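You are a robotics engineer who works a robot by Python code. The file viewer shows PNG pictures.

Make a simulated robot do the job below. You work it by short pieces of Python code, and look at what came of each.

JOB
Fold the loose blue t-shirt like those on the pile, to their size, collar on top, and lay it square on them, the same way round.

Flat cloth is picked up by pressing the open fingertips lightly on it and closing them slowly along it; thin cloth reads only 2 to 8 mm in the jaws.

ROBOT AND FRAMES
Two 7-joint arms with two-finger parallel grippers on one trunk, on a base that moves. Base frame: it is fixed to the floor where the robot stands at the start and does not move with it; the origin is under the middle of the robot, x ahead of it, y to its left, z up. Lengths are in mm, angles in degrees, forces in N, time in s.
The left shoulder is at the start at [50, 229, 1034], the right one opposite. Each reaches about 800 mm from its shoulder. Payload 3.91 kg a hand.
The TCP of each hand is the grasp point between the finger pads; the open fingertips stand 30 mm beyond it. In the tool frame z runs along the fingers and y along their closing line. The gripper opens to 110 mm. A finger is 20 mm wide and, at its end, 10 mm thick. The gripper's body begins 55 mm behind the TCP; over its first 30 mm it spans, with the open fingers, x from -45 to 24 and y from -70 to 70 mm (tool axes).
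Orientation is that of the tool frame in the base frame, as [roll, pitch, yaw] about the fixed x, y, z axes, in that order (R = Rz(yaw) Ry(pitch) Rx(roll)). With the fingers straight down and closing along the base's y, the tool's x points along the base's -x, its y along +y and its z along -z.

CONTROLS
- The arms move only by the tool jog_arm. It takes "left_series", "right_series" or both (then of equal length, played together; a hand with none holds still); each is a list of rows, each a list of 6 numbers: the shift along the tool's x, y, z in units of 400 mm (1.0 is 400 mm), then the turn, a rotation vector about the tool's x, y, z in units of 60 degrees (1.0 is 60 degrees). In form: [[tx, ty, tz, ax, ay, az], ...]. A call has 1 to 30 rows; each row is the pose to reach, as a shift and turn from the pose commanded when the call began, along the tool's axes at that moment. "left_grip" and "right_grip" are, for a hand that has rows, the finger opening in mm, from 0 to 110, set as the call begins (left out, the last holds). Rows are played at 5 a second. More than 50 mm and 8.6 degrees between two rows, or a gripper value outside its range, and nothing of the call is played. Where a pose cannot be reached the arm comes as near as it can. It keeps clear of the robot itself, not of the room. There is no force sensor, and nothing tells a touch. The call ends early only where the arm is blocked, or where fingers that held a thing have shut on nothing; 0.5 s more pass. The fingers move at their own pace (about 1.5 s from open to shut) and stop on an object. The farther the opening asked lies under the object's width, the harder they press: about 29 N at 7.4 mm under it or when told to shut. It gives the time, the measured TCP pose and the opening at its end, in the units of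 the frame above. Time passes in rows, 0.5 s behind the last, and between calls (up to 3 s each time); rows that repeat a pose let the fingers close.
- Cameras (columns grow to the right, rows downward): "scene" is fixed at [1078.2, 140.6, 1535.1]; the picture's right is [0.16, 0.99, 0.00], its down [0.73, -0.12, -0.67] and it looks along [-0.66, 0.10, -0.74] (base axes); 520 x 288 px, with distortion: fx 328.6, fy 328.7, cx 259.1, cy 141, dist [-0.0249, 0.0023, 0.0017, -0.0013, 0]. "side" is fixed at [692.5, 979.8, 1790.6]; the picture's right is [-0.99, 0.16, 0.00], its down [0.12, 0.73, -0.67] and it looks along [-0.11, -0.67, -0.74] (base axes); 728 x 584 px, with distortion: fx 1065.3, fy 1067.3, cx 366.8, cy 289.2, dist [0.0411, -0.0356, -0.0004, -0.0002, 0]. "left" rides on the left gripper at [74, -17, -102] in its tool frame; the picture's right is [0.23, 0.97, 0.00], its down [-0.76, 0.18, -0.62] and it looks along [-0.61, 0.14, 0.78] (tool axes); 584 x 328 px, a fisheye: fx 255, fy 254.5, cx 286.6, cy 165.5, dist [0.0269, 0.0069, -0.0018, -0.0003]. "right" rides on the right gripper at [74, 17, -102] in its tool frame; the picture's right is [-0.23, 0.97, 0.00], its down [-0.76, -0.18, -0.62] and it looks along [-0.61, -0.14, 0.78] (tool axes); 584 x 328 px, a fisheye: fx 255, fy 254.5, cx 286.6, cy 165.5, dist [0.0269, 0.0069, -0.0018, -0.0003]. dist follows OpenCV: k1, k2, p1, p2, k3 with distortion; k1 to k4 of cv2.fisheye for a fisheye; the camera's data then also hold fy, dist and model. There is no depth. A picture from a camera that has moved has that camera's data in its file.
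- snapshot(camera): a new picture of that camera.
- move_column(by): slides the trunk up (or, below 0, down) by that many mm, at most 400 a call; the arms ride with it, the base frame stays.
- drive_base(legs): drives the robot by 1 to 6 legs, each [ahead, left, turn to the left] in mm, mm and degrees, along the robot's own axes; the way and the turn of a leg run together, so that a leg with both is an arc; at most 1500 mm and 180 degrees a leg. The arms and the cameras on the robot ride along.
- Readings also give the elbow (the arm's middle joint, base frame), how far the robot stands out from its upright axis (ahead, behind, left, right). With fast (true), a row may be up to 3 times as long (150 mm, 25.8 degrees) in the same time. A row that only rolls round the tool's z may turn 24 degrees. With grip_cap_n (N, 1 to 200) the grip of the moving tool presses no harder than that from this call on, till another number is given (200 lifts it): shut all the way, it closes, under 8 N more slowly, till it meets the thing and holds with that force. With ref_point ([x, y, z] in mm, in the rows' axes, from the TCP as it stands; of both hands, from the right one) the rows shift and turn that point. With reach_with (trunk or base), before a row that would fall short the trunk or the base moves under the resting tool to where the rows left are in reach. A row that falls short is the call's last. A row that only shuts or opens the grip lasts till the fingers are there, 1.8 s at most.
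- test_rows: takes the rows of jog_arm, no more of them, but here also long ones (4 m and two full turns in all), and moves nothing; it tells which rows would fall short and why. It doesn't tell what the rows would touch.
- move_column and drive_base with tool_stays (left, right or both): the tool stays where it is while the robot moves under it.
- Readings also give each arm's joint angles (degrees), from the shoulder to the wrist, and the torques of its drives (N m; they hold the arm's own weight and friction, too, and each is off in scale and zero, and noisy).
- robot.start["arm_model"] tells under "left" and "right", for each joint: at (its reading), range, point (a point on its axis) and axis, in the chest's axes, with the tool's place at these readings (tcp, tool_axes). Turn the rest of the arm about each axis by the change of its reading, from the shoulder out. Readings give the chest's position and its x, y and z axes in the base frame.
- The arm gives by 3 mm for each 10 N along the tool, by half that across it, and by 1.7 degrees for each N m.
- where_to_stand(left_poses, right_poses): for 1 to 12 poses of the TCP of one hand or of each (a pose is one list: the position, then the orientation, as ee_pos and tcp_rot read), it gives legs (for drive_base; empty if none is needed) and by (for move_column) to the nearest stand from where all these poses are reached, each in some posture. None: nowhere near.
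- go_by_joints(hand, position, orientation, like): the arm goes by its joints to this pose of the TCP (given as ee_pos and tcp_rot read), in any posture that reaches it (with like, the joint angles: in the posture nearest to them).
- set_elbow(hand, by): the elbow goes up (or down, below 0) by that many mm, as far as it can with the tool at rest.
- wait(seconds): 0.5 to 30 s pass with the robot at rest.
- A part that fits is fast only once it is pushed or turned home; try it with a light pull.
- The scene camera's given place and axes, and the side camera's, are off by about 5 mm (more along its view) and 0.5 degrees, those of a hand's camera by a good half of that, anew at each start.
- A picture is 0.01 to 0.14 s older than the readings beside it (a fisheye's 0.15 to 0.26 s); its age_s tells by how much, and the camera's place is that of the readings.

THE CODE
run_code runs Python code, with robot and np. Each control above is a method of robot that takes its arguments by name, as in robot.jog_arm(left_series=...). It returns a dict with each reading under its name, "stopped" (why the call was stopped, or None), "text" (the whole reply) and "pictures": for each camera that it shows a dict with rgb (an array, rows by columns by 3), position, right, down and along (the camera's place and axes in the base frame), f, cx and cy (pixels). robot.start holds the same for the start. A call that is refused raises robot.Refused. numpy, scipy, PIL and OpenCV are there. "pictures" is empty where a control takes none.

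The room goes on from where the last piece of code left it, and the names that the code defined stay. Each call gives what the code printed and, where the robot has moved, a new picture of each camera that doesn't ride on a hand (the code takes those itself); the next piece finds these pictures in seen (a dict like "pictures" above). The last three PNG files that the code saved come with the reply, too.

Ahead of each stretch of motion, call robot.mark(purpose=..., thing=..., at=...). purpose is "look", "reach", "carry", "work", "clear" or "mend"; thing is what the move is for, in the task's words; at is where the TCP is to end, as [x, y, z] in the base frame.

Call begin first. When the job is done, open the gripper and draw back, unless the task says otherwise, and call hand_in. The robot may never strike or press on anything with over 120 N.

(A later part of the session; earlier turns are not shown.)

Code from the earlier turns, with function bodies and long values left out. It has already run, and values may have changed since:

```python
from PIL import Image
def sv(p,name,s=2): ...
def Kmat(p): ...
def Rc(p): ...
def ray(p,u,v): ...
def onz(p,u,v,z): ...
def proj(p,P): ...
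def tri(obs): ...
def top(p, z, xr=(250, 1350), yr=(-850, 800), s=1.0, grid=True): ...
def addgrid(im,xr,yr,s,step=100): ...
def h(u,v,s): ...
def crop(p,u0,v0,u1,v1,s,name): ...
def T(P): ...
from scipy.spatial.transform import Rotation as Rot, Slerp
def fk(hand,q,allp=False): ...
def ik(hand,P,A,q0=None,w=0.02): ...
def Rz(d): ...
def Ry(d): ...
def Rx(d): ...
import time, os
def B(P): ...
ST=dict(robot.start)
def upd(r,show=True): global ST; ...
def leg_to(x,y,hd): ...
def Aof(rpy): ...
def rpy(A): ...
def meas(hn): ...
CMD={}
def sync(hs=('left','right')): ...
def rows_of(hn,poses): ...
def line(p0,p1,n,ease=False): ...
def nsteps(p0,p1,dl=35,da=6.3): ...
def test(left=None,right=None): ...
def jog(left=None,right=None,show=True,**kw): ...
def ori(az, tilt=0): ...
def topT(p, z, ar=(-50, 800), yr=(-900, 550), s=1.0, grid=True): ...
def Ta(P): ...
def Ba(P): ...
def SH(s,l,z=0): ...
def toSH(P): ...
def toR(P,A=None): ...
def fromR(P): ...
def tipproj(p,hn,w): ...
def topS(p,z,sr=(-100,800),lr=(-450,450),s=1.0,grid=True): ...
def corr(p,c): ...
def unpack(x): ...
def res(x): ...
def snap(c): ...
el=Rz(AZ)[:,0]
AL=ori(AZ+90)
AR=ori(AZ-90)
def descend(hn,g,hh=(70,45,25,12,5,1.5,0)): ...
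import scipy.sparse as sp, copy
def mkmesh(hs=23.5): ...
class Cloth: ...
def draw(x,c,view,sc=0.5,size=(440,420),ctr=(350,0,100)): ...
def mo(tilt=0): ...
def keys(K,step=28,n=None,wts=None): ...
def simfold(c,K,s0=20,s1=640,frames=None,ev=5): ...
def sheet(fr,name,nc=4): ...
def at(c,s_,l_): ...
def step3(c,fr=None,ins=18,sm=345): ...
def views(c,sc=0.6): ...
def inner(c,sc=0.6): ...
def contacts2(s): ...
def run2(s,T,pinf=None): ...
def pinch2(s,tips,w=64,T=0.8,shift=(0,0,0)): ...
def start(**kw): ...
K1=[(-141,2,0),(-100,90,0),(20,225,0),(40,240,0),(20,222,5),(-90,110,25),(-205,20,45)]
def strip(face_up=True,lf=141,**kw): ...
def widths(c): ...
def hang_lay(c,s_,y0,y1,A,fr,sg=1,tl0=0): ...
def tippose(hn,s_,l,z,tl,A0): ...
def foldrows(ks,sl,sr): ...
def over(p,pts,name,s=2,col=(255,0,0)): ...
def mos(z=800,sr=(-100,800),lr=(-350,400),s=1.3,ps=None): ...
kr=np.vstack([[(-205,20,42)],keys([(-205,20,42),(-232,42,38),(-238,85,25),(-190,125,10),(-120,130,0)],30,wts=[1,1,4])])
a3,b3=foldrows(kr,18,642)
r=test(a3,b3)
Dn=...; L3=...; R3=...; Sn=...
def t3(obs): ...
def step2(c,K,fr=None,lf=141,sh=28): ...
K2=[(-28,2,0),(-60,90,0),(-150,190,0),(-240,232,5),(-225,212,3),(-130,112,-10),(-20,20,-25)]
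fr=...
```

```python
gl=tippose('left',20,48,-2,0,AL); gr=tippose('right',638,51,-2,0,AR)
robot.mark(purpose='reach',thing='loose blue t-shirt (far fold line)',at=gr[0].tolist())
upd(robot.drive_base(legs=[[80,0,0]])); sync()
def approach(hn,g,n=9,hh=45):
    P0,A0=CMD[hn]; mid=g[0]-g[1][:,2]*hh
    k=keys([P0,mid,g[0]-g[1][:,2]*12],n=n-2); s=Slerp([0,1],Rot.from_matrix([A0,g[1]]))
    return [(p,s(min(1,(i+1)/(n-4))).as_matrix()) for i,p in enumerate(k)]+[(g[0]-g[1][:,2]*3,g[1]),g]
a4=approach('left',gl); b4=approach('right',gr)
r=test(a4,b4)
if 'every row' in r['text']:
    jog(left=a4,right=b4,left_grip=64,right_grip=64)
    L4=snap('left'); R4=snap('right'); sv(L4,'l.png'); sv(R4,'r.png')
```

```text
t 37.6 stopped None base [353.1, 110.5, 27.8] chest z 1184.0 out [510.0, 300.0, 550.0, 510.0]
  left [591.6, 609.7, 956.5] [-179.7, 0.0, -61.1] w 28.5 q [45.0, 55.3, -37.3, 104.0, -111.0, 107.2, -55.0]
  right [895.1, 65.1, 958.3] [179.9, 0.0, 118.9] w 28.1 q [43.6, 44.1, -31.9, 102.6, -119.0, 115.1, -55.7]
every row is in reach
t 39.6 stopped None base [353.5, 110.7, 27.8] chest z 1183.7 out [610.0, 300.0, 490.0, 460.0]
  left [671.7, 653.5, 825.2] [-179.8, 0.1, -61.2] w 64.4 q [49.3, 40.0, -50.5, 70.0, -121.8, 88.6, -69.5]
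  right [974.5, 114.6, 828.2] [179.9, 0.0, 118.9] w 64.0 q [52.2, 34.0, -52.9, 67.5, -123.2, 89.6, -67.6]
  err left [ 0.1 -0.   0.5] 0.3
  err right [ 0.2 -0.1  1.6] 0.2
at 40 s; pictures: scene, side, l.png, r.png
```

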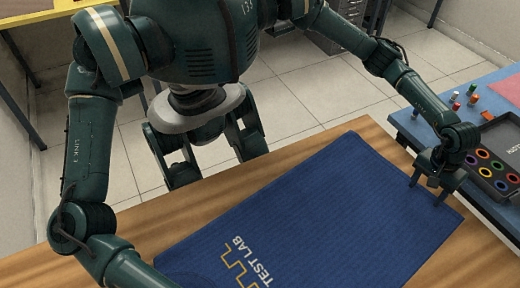

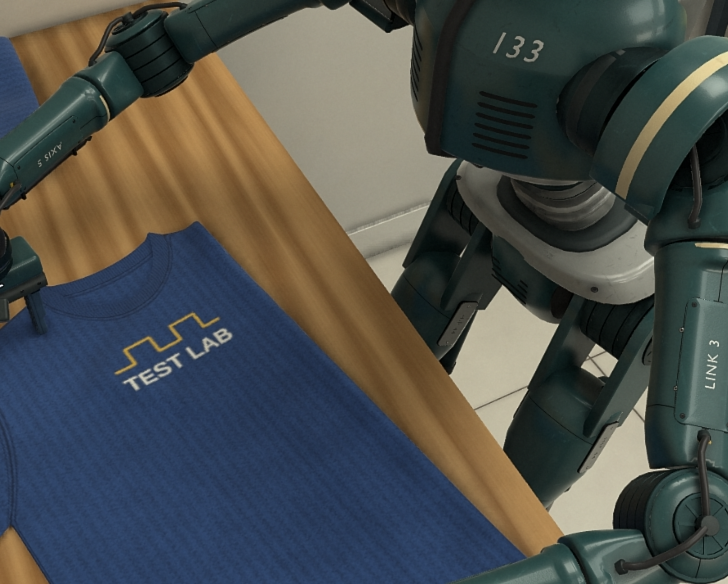

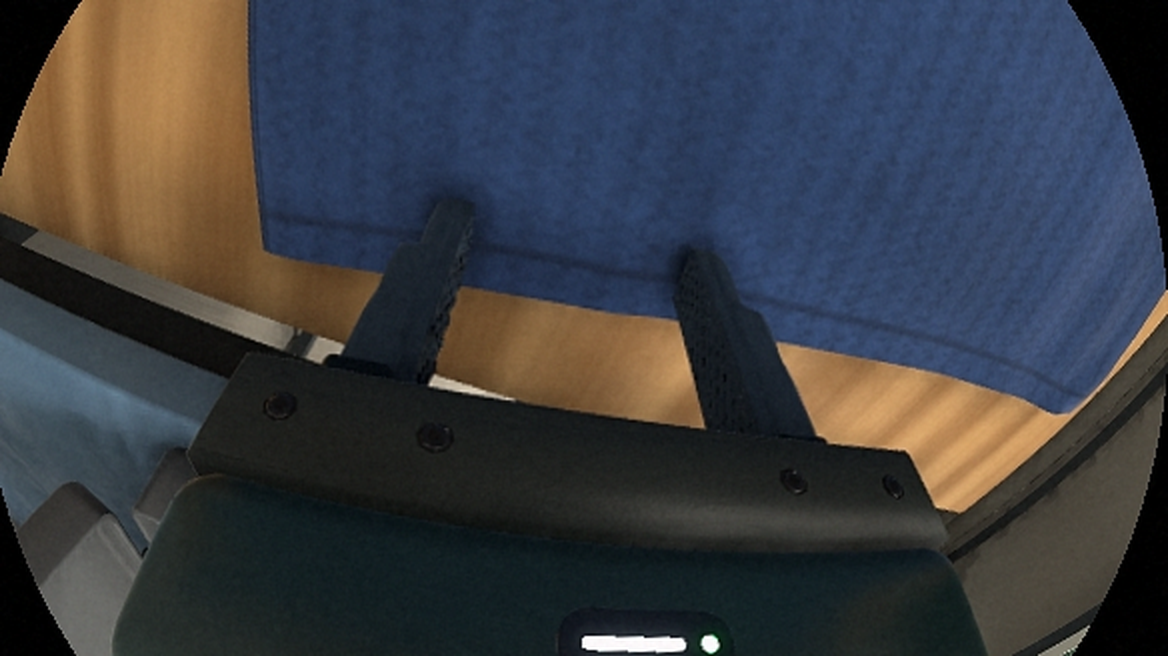

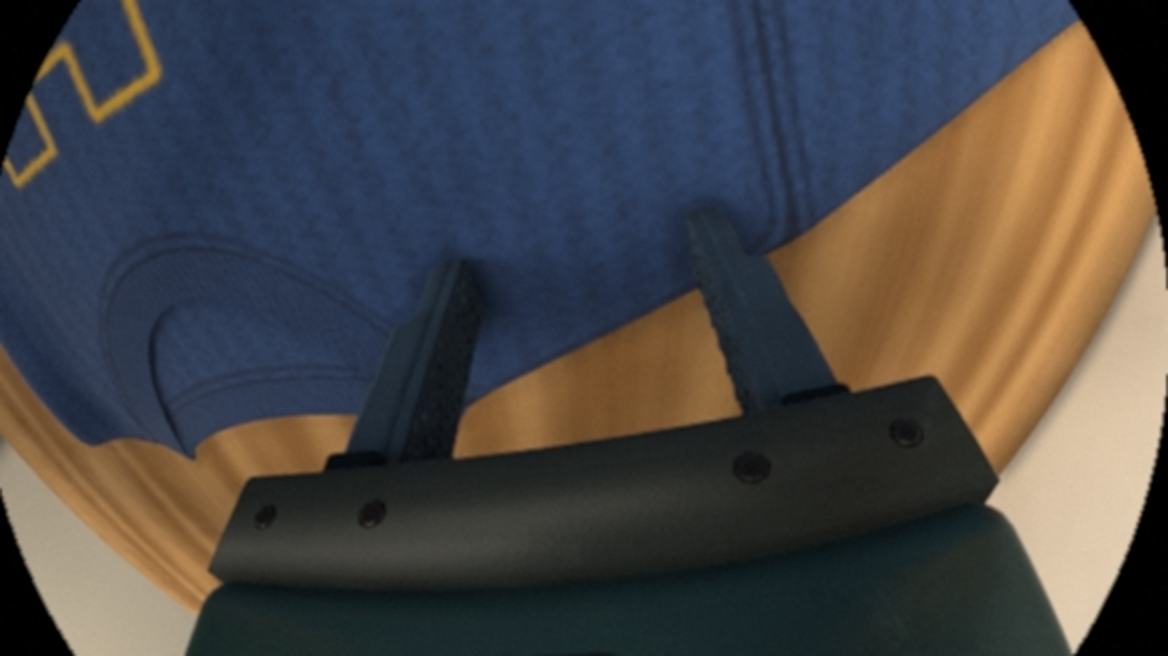

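```python
gl=tippose('left',20,48,-4,0,AL); gr=tippose('right',638,51,-2.4,0,AR)
jog(left=[gl],right=[gr])
shs=[10,18,25,28,29]
jog(left=[(gl[0]-el*d,AL) for d in shs],right=[(gr[0]-el*d,AR) for d in shs],left_grip=0,right_grip=0)
Dn=snap('side'); Sn=snap('scene'); Image.fromarray(mos()).save('t.png')
sv(snap('left'),'l.png'); sv(snap('right'),'r.png')
```

```text
t 40.1 stopped None base [353.5, 110.7, 27.8] chest z 1183.7 out [610.0, 300.0, 490.0, 460.0]
  left [671.5, 653.5, 824.8] [-179.8, 0.1, -61.2] w 64.4 q [49.3, 40.0, -50.6, 69.9, -121.8, 88.5, -69.5]
  right [974.6, 114.6, 828.0] [179.9, 0.0, 118.9] w 64.0 q [52.3, 34.0, -52.9, 67.4, -123.2, 89.6, -67.7]
  err left [-0.1 -0.   2.1] 0.3
  err right [ 0.3 -0.1  1.8] 0.2
t 41.6 stopped None base [353.5, 110.7, 27.8] chest z 1183.6 out [580.0, 300.0, 510.0, 480.0]
  left [646.6, 638.4, 824.7] [-179.7, 0.1, -60.9] w 5.5 q [45.3, 44.5, -50.0, 79.1, -120.7, 88.9, -65.0]
  right [949.1, 101.6, 828.1] [179.9, 0.0, 119.2] w 5.5 q [48.6, 38.5, -52.5, 76.9, -122.3, 90.5, -63.7]
  err left [ 0.4 -1.   2. ] 0.3
  err right [0.2 1.  1.9] 0.2
at 42 s; pictures: scene, side, t.png, l.png, r.png
```

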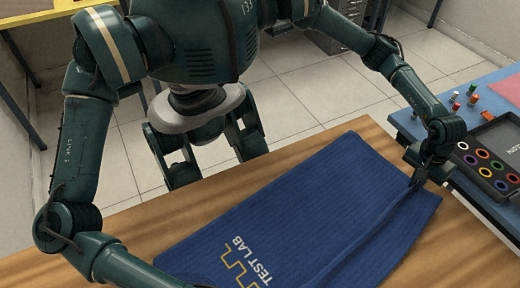

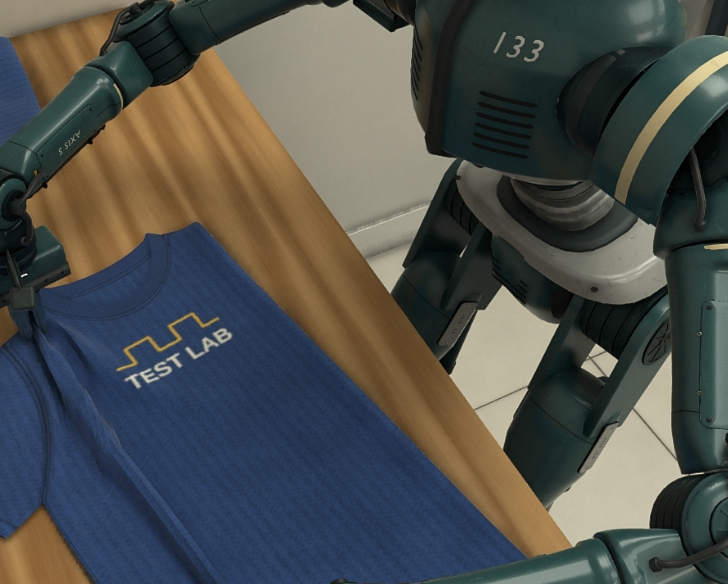

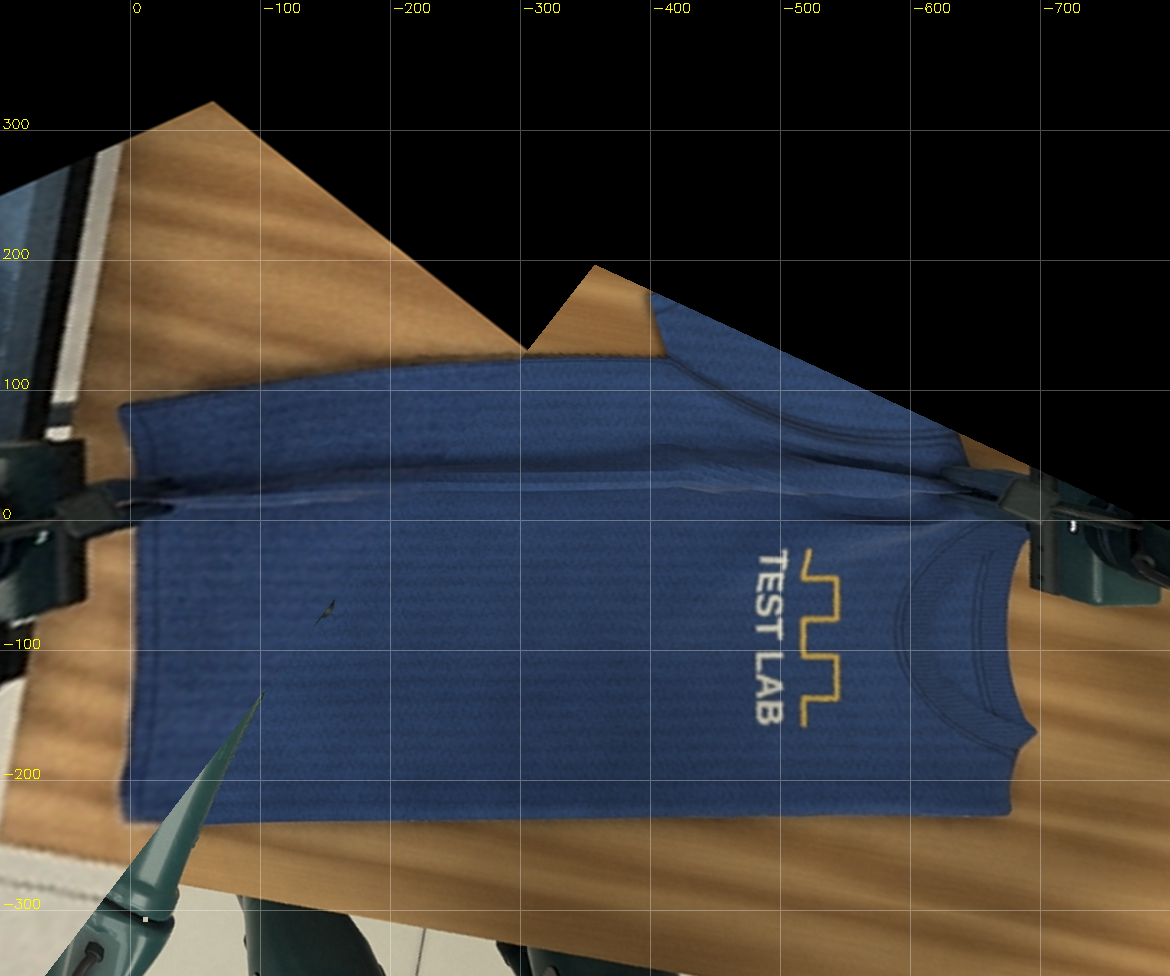

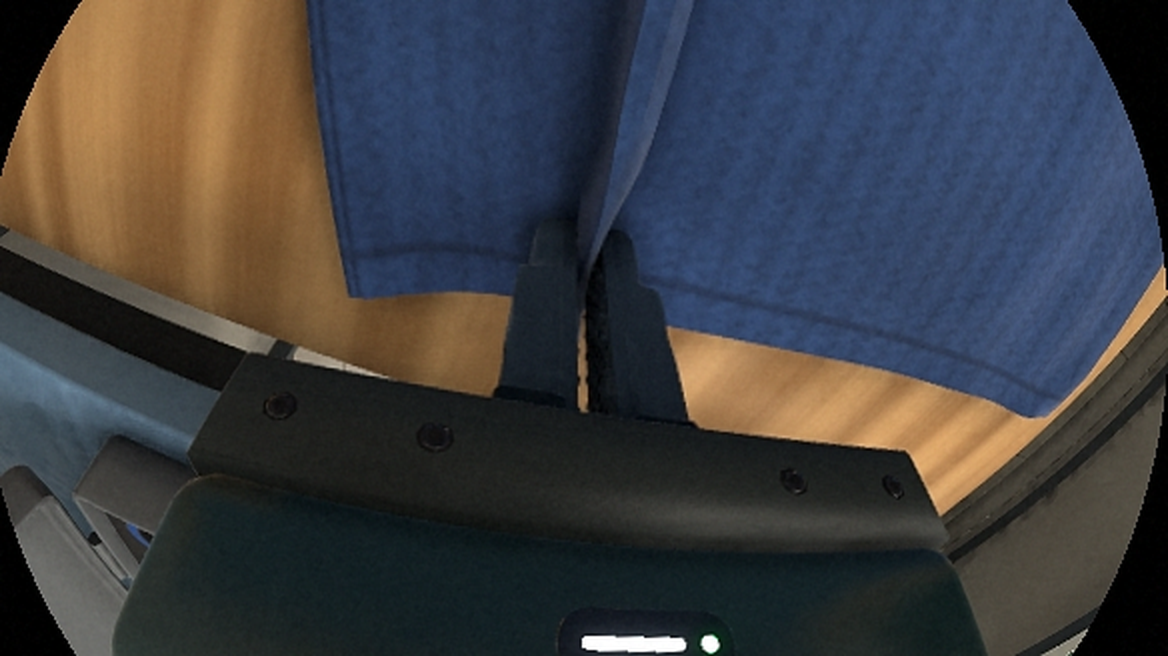

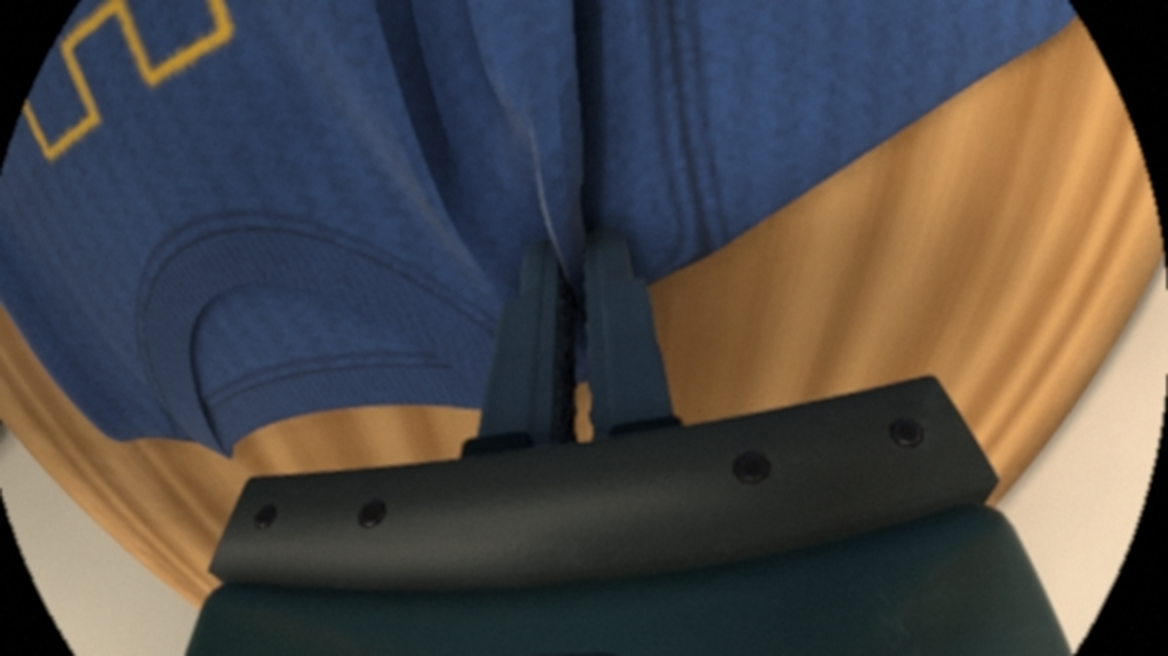

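```python
k1=keys([(-29,-2,0),(-36,35,0),(-62,92,0),(-150,192,2),(-238,238,5)],27)
k2=keys([(-238,238,5),(-224,212,3),(-130,112,-10),(-21,20,-23)],26)
def rows2(ks,ten):
    ten=np.broadcast_to(ten,len(ks))
    return [tippose('left',20-t,48+l,z,tl,AL) for t,(l,z,tl) in zip(ten,ks)],[tippose('right',638+t,51+l,z,tl,AR) for t,(l,z,tl) in zip(ten,ks)]
a5,b5=rows2(k1,np.minimum(1,np.arange(1,len(k1)+1)/4)*2); a6,b6=rows2(k2,2)
print(len(k1),len(k2)); r=test(a5+a6,b5+b6)
if 'every row' in r['text']:
    robot.mark(purpose='work',thing='loose blue t-shirt (fold the far side under)',at=b6[-1][0].tolist())
    jog(left=a5,right=b5)
    sv(snap('side'),'d.png'); sv(snap('scene'),'s.png',3); sv(snap('right'),'r.png')
```

```text
14 13
every row is in reach
t 45.2 stopped None base [353.5, 110.6, 27.8] chest z 1184.7 out [360.0, 300.0, 600.0, 600.0]
  left [459.9, 537.8, 1064.9] [-175.2, -0.2, -61.0] w 5.2 q [52.8, 89.5, -35.6, 137.6, -80.9, 98.5, -40.3]
  right [764.6, -4.1, 1066.4] [175.2, 0.0, 119.0] w 4.4 q [65.0, 77.2, -45.7, 137.0, -83.1, 104.8, -32.8]
  err left [-0.4 -0.6  0.3] 0.3
  err right [-0.3 -0.2 -0.1] 0.2
at 47 s; pictures: scene, side, d.png, s.png, r.png
```

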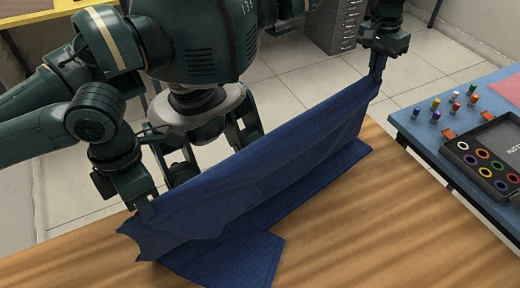

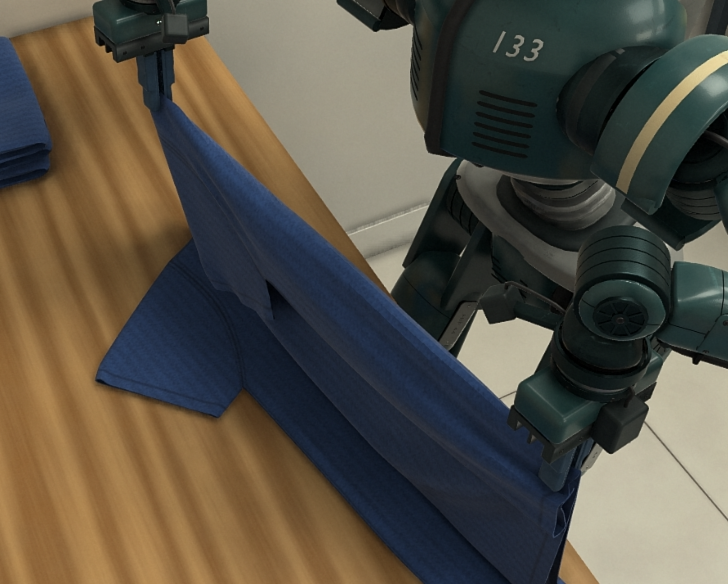

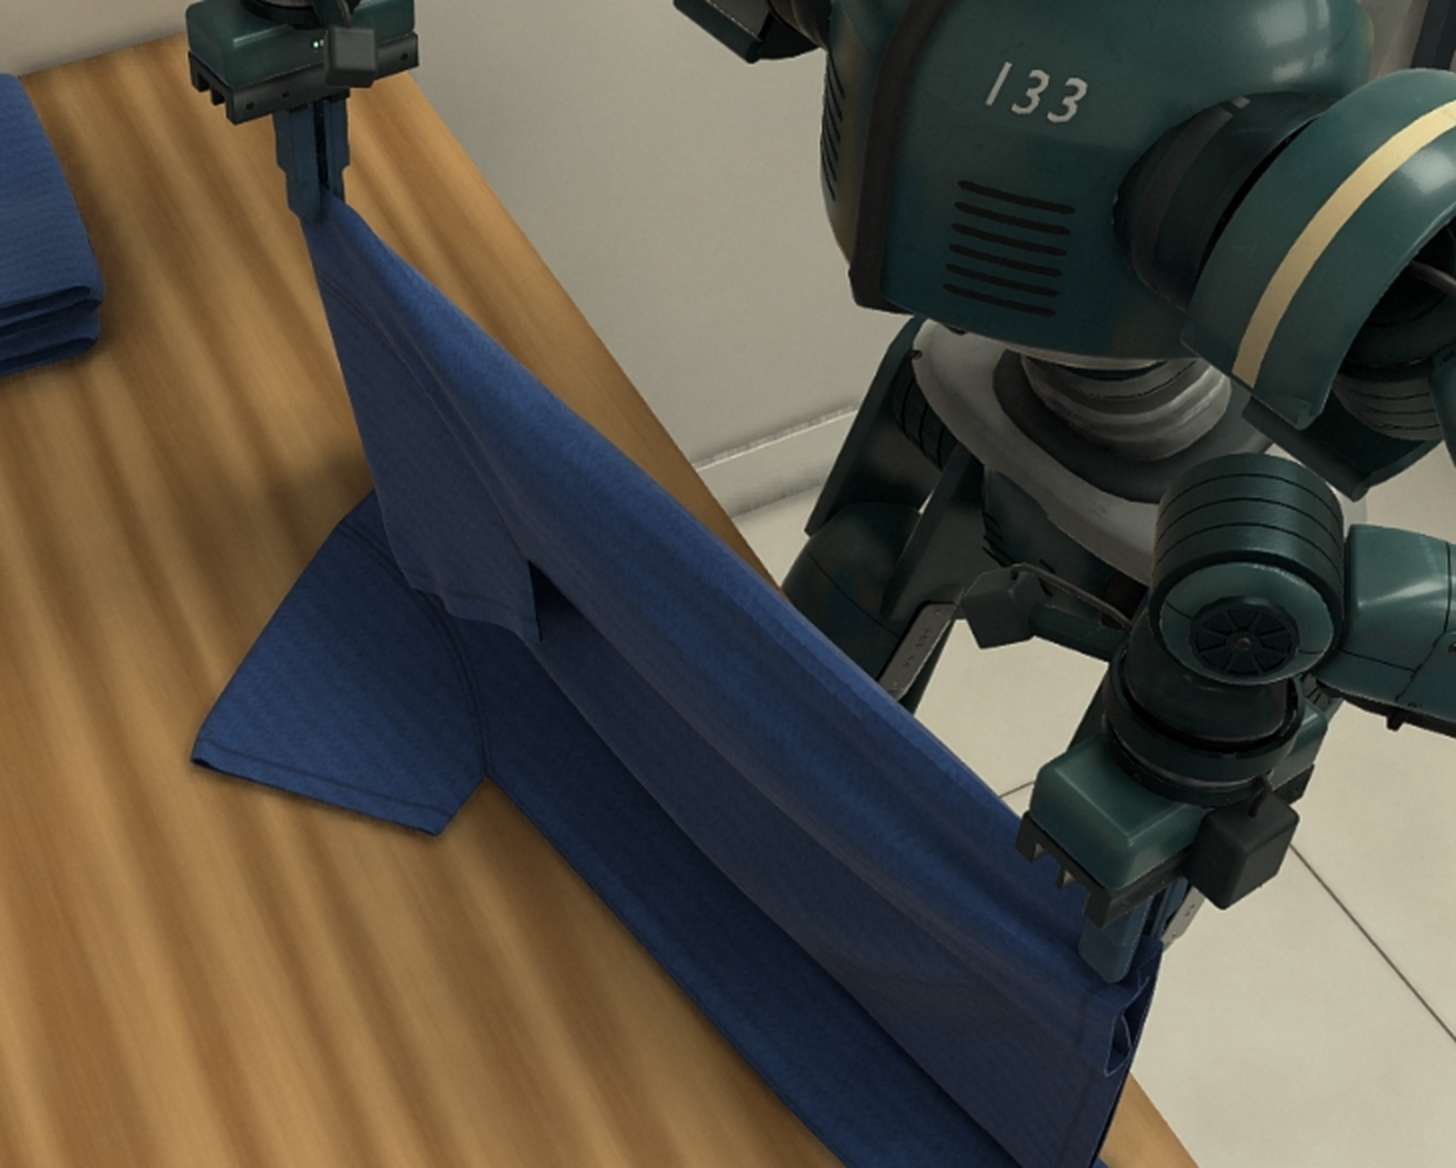

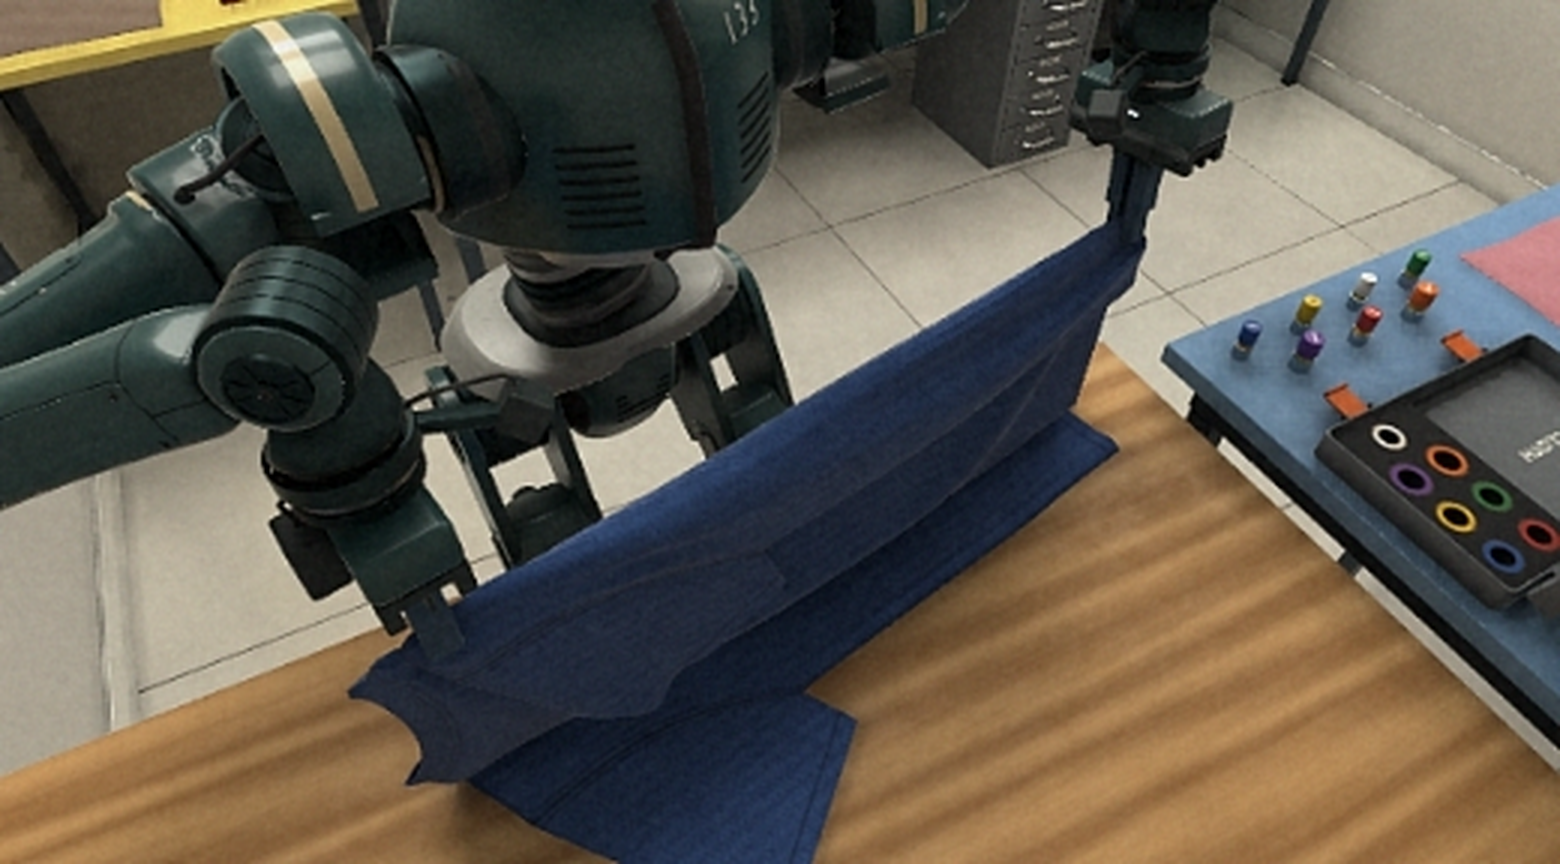

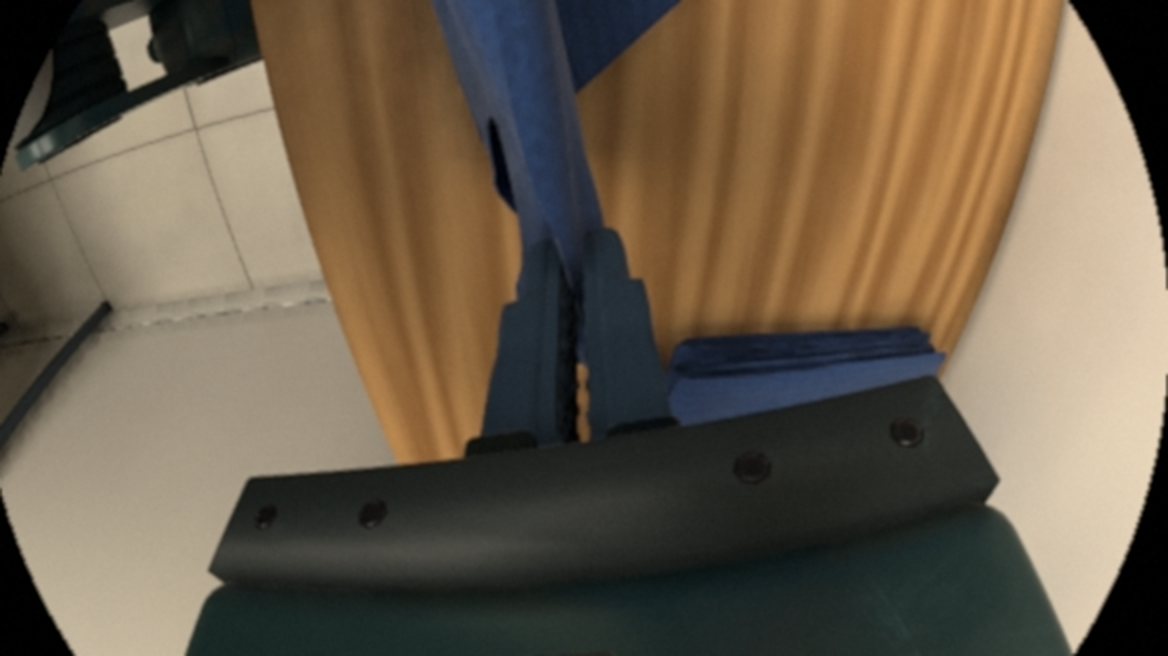

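```python
print(ST['time'], toSH(CMD['left'][0]), toSH(CMD['right'][0]))
robot.mark(purpose='work',thing='loose blue t-shirt (fold the far side under)',at=b6[-1][0].tolist())
r=jog(left=a6,right=b6)
Dn=snap('side'); Sn=snap('scene'); Image.fromarray(mos(804)).save('t.png')
sv(snap('left'),'l.png'); sv(snap('right'),'r.png')
```

```text
45.2 [  18.         -192.61467228] [ 640.         -189.61467228]
t 50.7 stopped None base [353.5, 110.6, 27.8] chest z 1184.6 out [670.0, 300.0, 430.0, 400.0]
  left [662.9, 650.7, 844.5] [157.2, -0.3, -60.8] w 5.2 q [64.5, 29.8, -65.0, 42.5, -108.7, 103.7, -79.0]
  right [967.8, 108.6, 846.0] [-157.4, -0.1, 119.0] w 4.4 q [67.5, 23.3, -70.0, 38.0, -106.3, 102.4, -78.1]
  err left [ 0.4 -0.1  0.2] 0.4
  err right [ 0.6  0.1 -0.2] 0.4
at 51 s; pictures: scene, side, t.png, l.png, r.png
```

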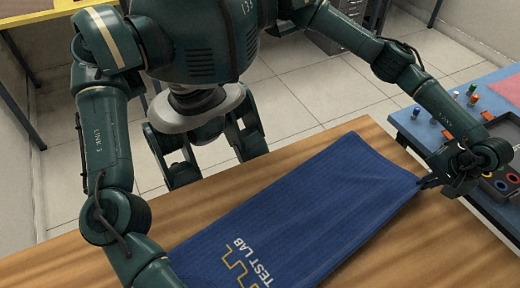

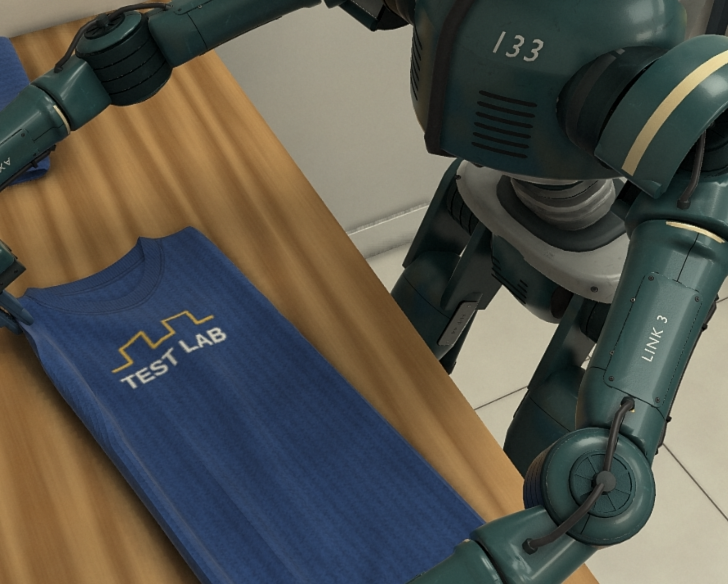

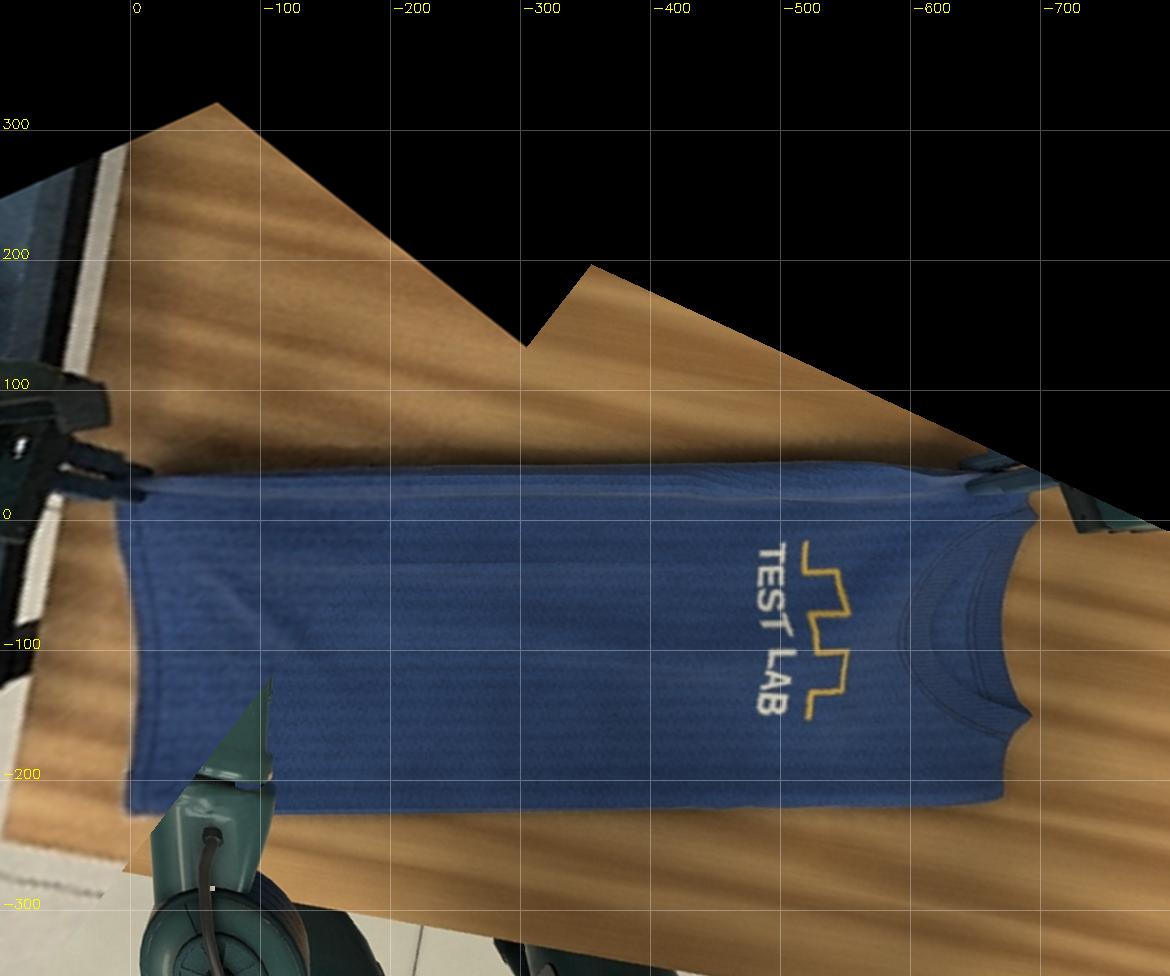

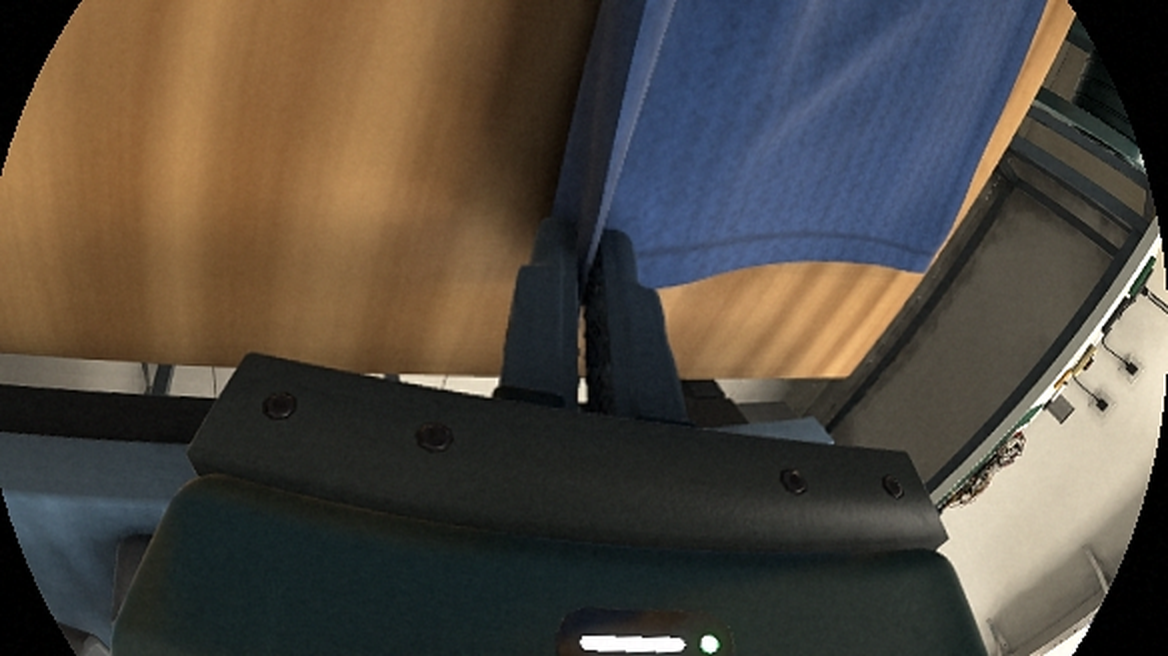

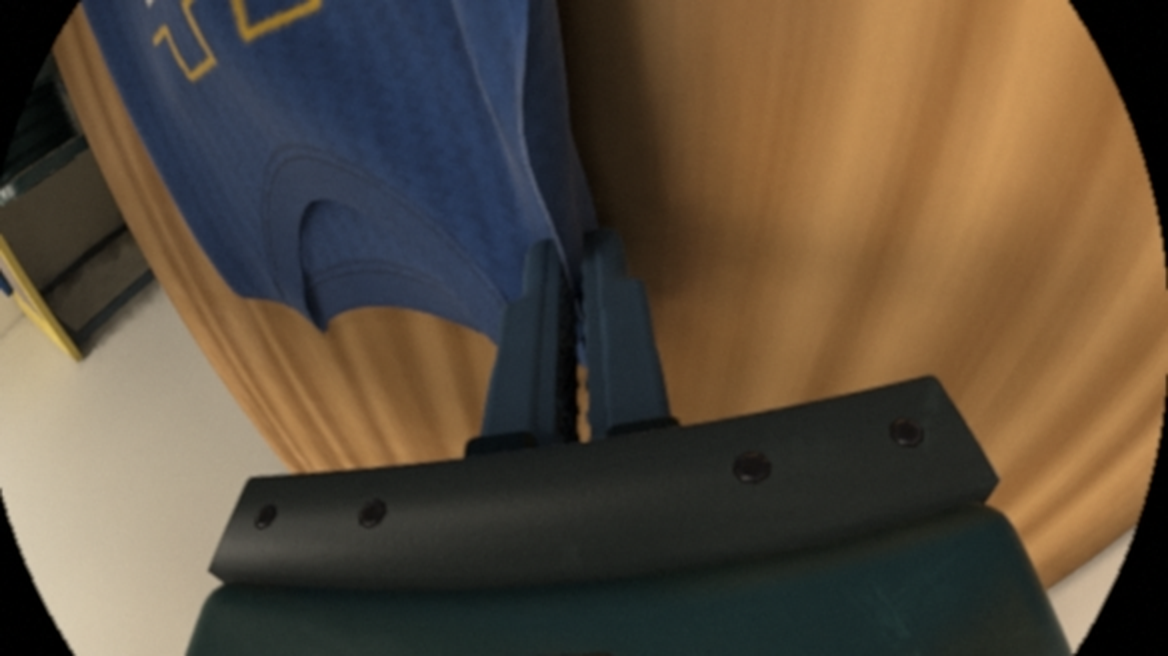

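```python
im=Image.open('d.png').crop((1020,860,1240,1168)); im=im.resize((im.width*4,im.height*4),Image.BICUBIC)
a=np.clip(np.array(im).astype(float)*2.2,0,255).astype(np.uint8); Image.fromarray(a).save('a.png')
im=Image.open('s.png').crop((1000,180,1200,480)); im=im.resize((im.width*4,im.height*4),Image.BICUBIC)
a=np.clip(np.array(im).astype(float)*2.2,0,255).astype(np.uint8); Image.fromarray(a).save('b.png')
```

```text
at 51 s; pictures: a.png, b.png
```

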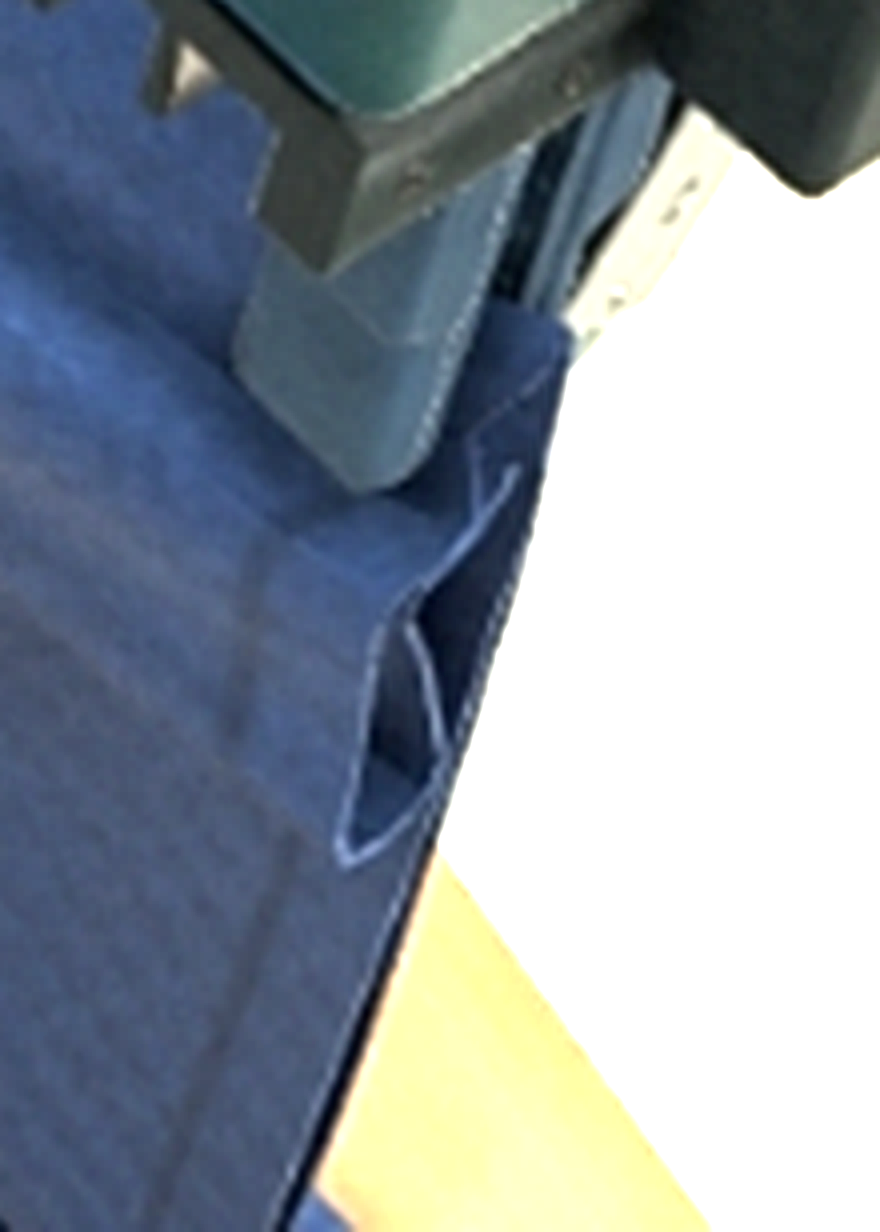

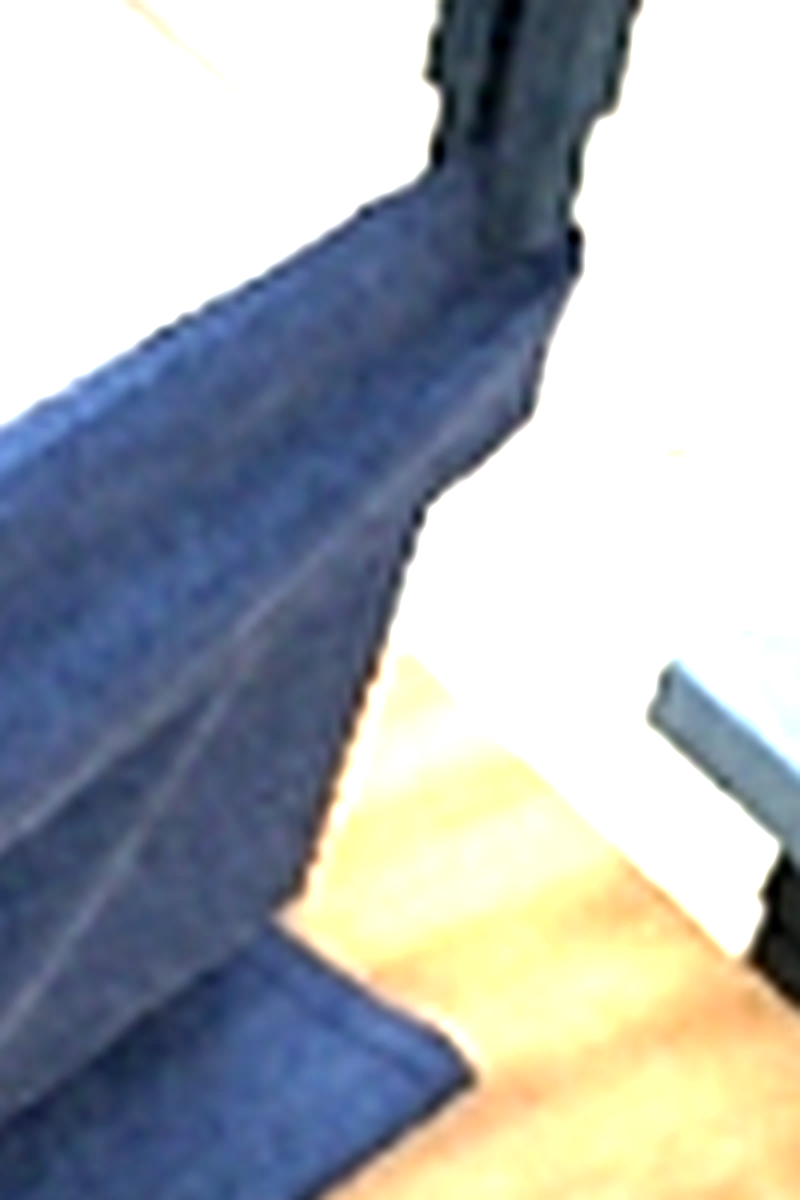

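```python
def segd(P,a,b):
    a=np.array(a,float); b=np.array(b,float); t=np.clip((P-a)@(b-a)/((b-a)@(b-a)),0,1); return np.linalg.norm(P-a-t[:,None]*(b-a),axis=1)
def cloth2(ell=15,mu=0.5,muc=0.4,thick=2.8,drag=4.):
    c=Cloth(ell,mu,muc,thick,drag); U,Tt,n=c.U,c.T,c.n
    seams=[((0,249),(414,252)),((414,252),(395,297)),((530,382),(640,214)),((640,214),(685,92)),((685,92),(700,72))]
    d=np.min([segd(np.c_[U[:,0],abs(U[:,1])],a,b) for a,b in seams],0); free=np.where(d>0.5)[0]
    mp=np.arange(n); mp[free]=n+np.arange(len(free)); N=n+len(free)
    M1=sp.csr_matrix((np.ones(n),(np.arange(n),np.arange(n))),(n,N)); M2=sp.csr_matrix((np.ones(n),(np.arange(n),mp)),(n,N))
    own=(mp[c.e]!=c.e).any(1)
    c.L0=np.r_[c.L0,c.L0[own]]; c.D=sp.vstack([c.D@M1,c.D[own]@M2]).tocsr(); c.Dt=c.D.T.tocsr(); c.Lap=(c.Dt@c.D).tocsr()
    c.Q=(M1.T@c.Q@M1+M2.T@c.Q@M2).tocsr()
    c.T=np.vstack([Tt,mp[Tt][:,::-1]]); c.U=np.vstack([U,U[free]]); c.ply=np.r_[np.where(d>0.5,1,0),-np.ones(len(free))]; c.n=N; c.nf=n
    U3=np.c_[c.U,c.ply*np.minimum(np.r_[d,d[free]],30)*1.2]
    bd=c.Sm[n:]; c.Sm=sp.vstack([sp.identity(N),bd@M1]).tocsr(); c.US=c.Sm@U3; c.UT3=U3[c.T].mean(1); c.UT=c.UT3
    c.x=np.c_[c.U,thick+c.ply*thick/2]; c.v=np.zeros((N,3)); return c
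def draw(x,c,view,sc=0.5,size=(440,420),ctr=(350,0,100)):
    az,elv=view; R=(Rx(-(90-elv))@Rz(-az)); q=(x-np.array(ctr))@R.T; im=np.full((size[1],size[0],3),235,np.uint8); zb=np.full((size[1],size[0]),-1e9)
    uv=np.c_[size[0]/2+q[:,0]*sc,size[1]/2-q[:,1]*sc]; tq=q[c.T]; nn=np.cross(tq[:,1]-tq[:,0],tq[:,2]-tq[:,0]); nn/=np.linalg.norm(nn,axis=1,keepdims=True)+1e-9
    for t in range(len(c.T)):
        p=uv[c.T[t]]; x0,y0=np.maximum(np.floor(p.min(0)).astype(int),0); x1,y1=np.minimum(np.ceil(p.max(0)).astype(int)+1,size)
        if x1<=x0 or y1<=y0: continue
        det=(p[1,0]-p[0,0])*(p[2,1]-p[0,1])-(p[2,0]-p[0,0])*(p[1,1]-p[0,1])
        if abs(det)<1e-3: continue
        X=np.arange(x0,x1)[None]-p[0,0]; Y=np.arange(y0,y1)[:,None]-p[0,1]
        u=(X*(p[2,1]-p[0,1])-Y*(p[2,0]-p[0,0]))/det; v=(Y*(p[1,0]-p[0,0])-X*(p[1,1]-p[0,1]))/det
        z=tq[t,0,2]*(1-u-v)+tq[t,1,2]*u+tq[t,2,2]*v; k=(u>=0)&(v>=0)&(u+v<=1)&(z>zb[y0:y1,x0:x1])
        s_,l_=c.UT[t][:2]; col=np.array([60,90,220.]) if abs(l_)<141 else (np.array([230,70,60.]) if l_<0 else np.array([50,180,70.]))
        if np.hypot(s_-680,l_)<85: col=np.array([240,200,40.])
        if c.UT.shape[1]>2 and c.UT[t,2]<0: col=col*0.5+110
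        zb[y0:y1,x0:x1][k]=z[k]; im[y0:y1,x0:x1][k]=col*(0.45+0.55*abs(nn[t]@[0.3,0.4,0.866]))
    return im
def at(c,s_,l_):
    n=getattr(c,'nf',c.n); d=((c.U[:n]-[s_,l_])**2).sum(1); k=np.argsort(d)[:4]; return np.linalg.lstsq(np.c_[c.U[k]-[s_,l_],np.ones(4)],c.x[k],rcond=None)[0][2]
def pinch3(s,tips,w=64,T=0.8,shift=(0,0,0),sel=None):
    s.pins=[]; shift=np.array(shift,float); sel=np.ones(s.n,bool) if sel is None else sel
    for P,A in tips:
        q=(s.x-P)@A; k=np.where(sel&(abs(q[:,0])<14)&(abs(q[:,1])<w/2+9)&(abs(q[:,2])<35))[0]; q=q[k]
        s.pins.append([k,q.copy(),np.clip(-q[:,2]+q[:,2].max(),0,12)])
    def shape(q,lay,t):
        ph=t*np.radians(85); y=q[:,1]; hgt=(w/2-abs(y)).clip(0,None)*np.sin(ph)
        yy=np.sign(y)*(np.minimum(abs(y),w/2)*np.cos(ph)+(abs(y)-w/2).clip(0,None)+(1.5+lay*0.8)*np.sin(ph)*np.minimum(1,abs(y)/12))
        return np.c_[q[:,0],yy,q[:,2]-hgt]
    idx=np.concatenate([p[0] for p in s.pins]); fr_=lambda t:(1-np.cos(t*np.radians(85)))/(1-np.cos(np.radians(85)))
    s.run(T,lambda t:(idx,np.vstack([P+shift*fr_(t)+shape(q,lay,t)@A.T for (k,q,lay),(P,A) in zip(s.pins,tips)])))
    s.loc=[shape(q,lay,1) for k,q,lay in s.pins]; s.idx=idx; s.tips=[(P+shift,A) for P,A in tips]
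Cloth.pinch=pinch3
t0=time.time(); c=cloth2(); print(c.n); c.run(0.2)
c.pinch([(np.array([20,-141,3.]),mo()),(np.array([640,-141,3.]),mo())],sel=c.ply>0); fr=[]
simfold(c,[(-141,3,0),(-125,45,0),(-70,135,5),(10,222,12),(40,242,15),(15,220,16),(-95,112,30),(-205,22,42)],19,641,fr,6); c.run(0.8)
d1=copy.deepcopy(c); fr=fr[:4]+views(c,0.38); sheet(fr,'a.png'); print(time.time()-t0,c.x[:,1].min(),c.x[:,2].max(),at(c,330,0),at(c,330,-249))
```

```text
1402
16.779695510864258 -220.06794884647545 58.678665350400635 [337.02891783 -77.4810198   33.15280594] [ 330.99231528 -130.40013191    6.58261913]
at 51 s; pictures: a.png
```

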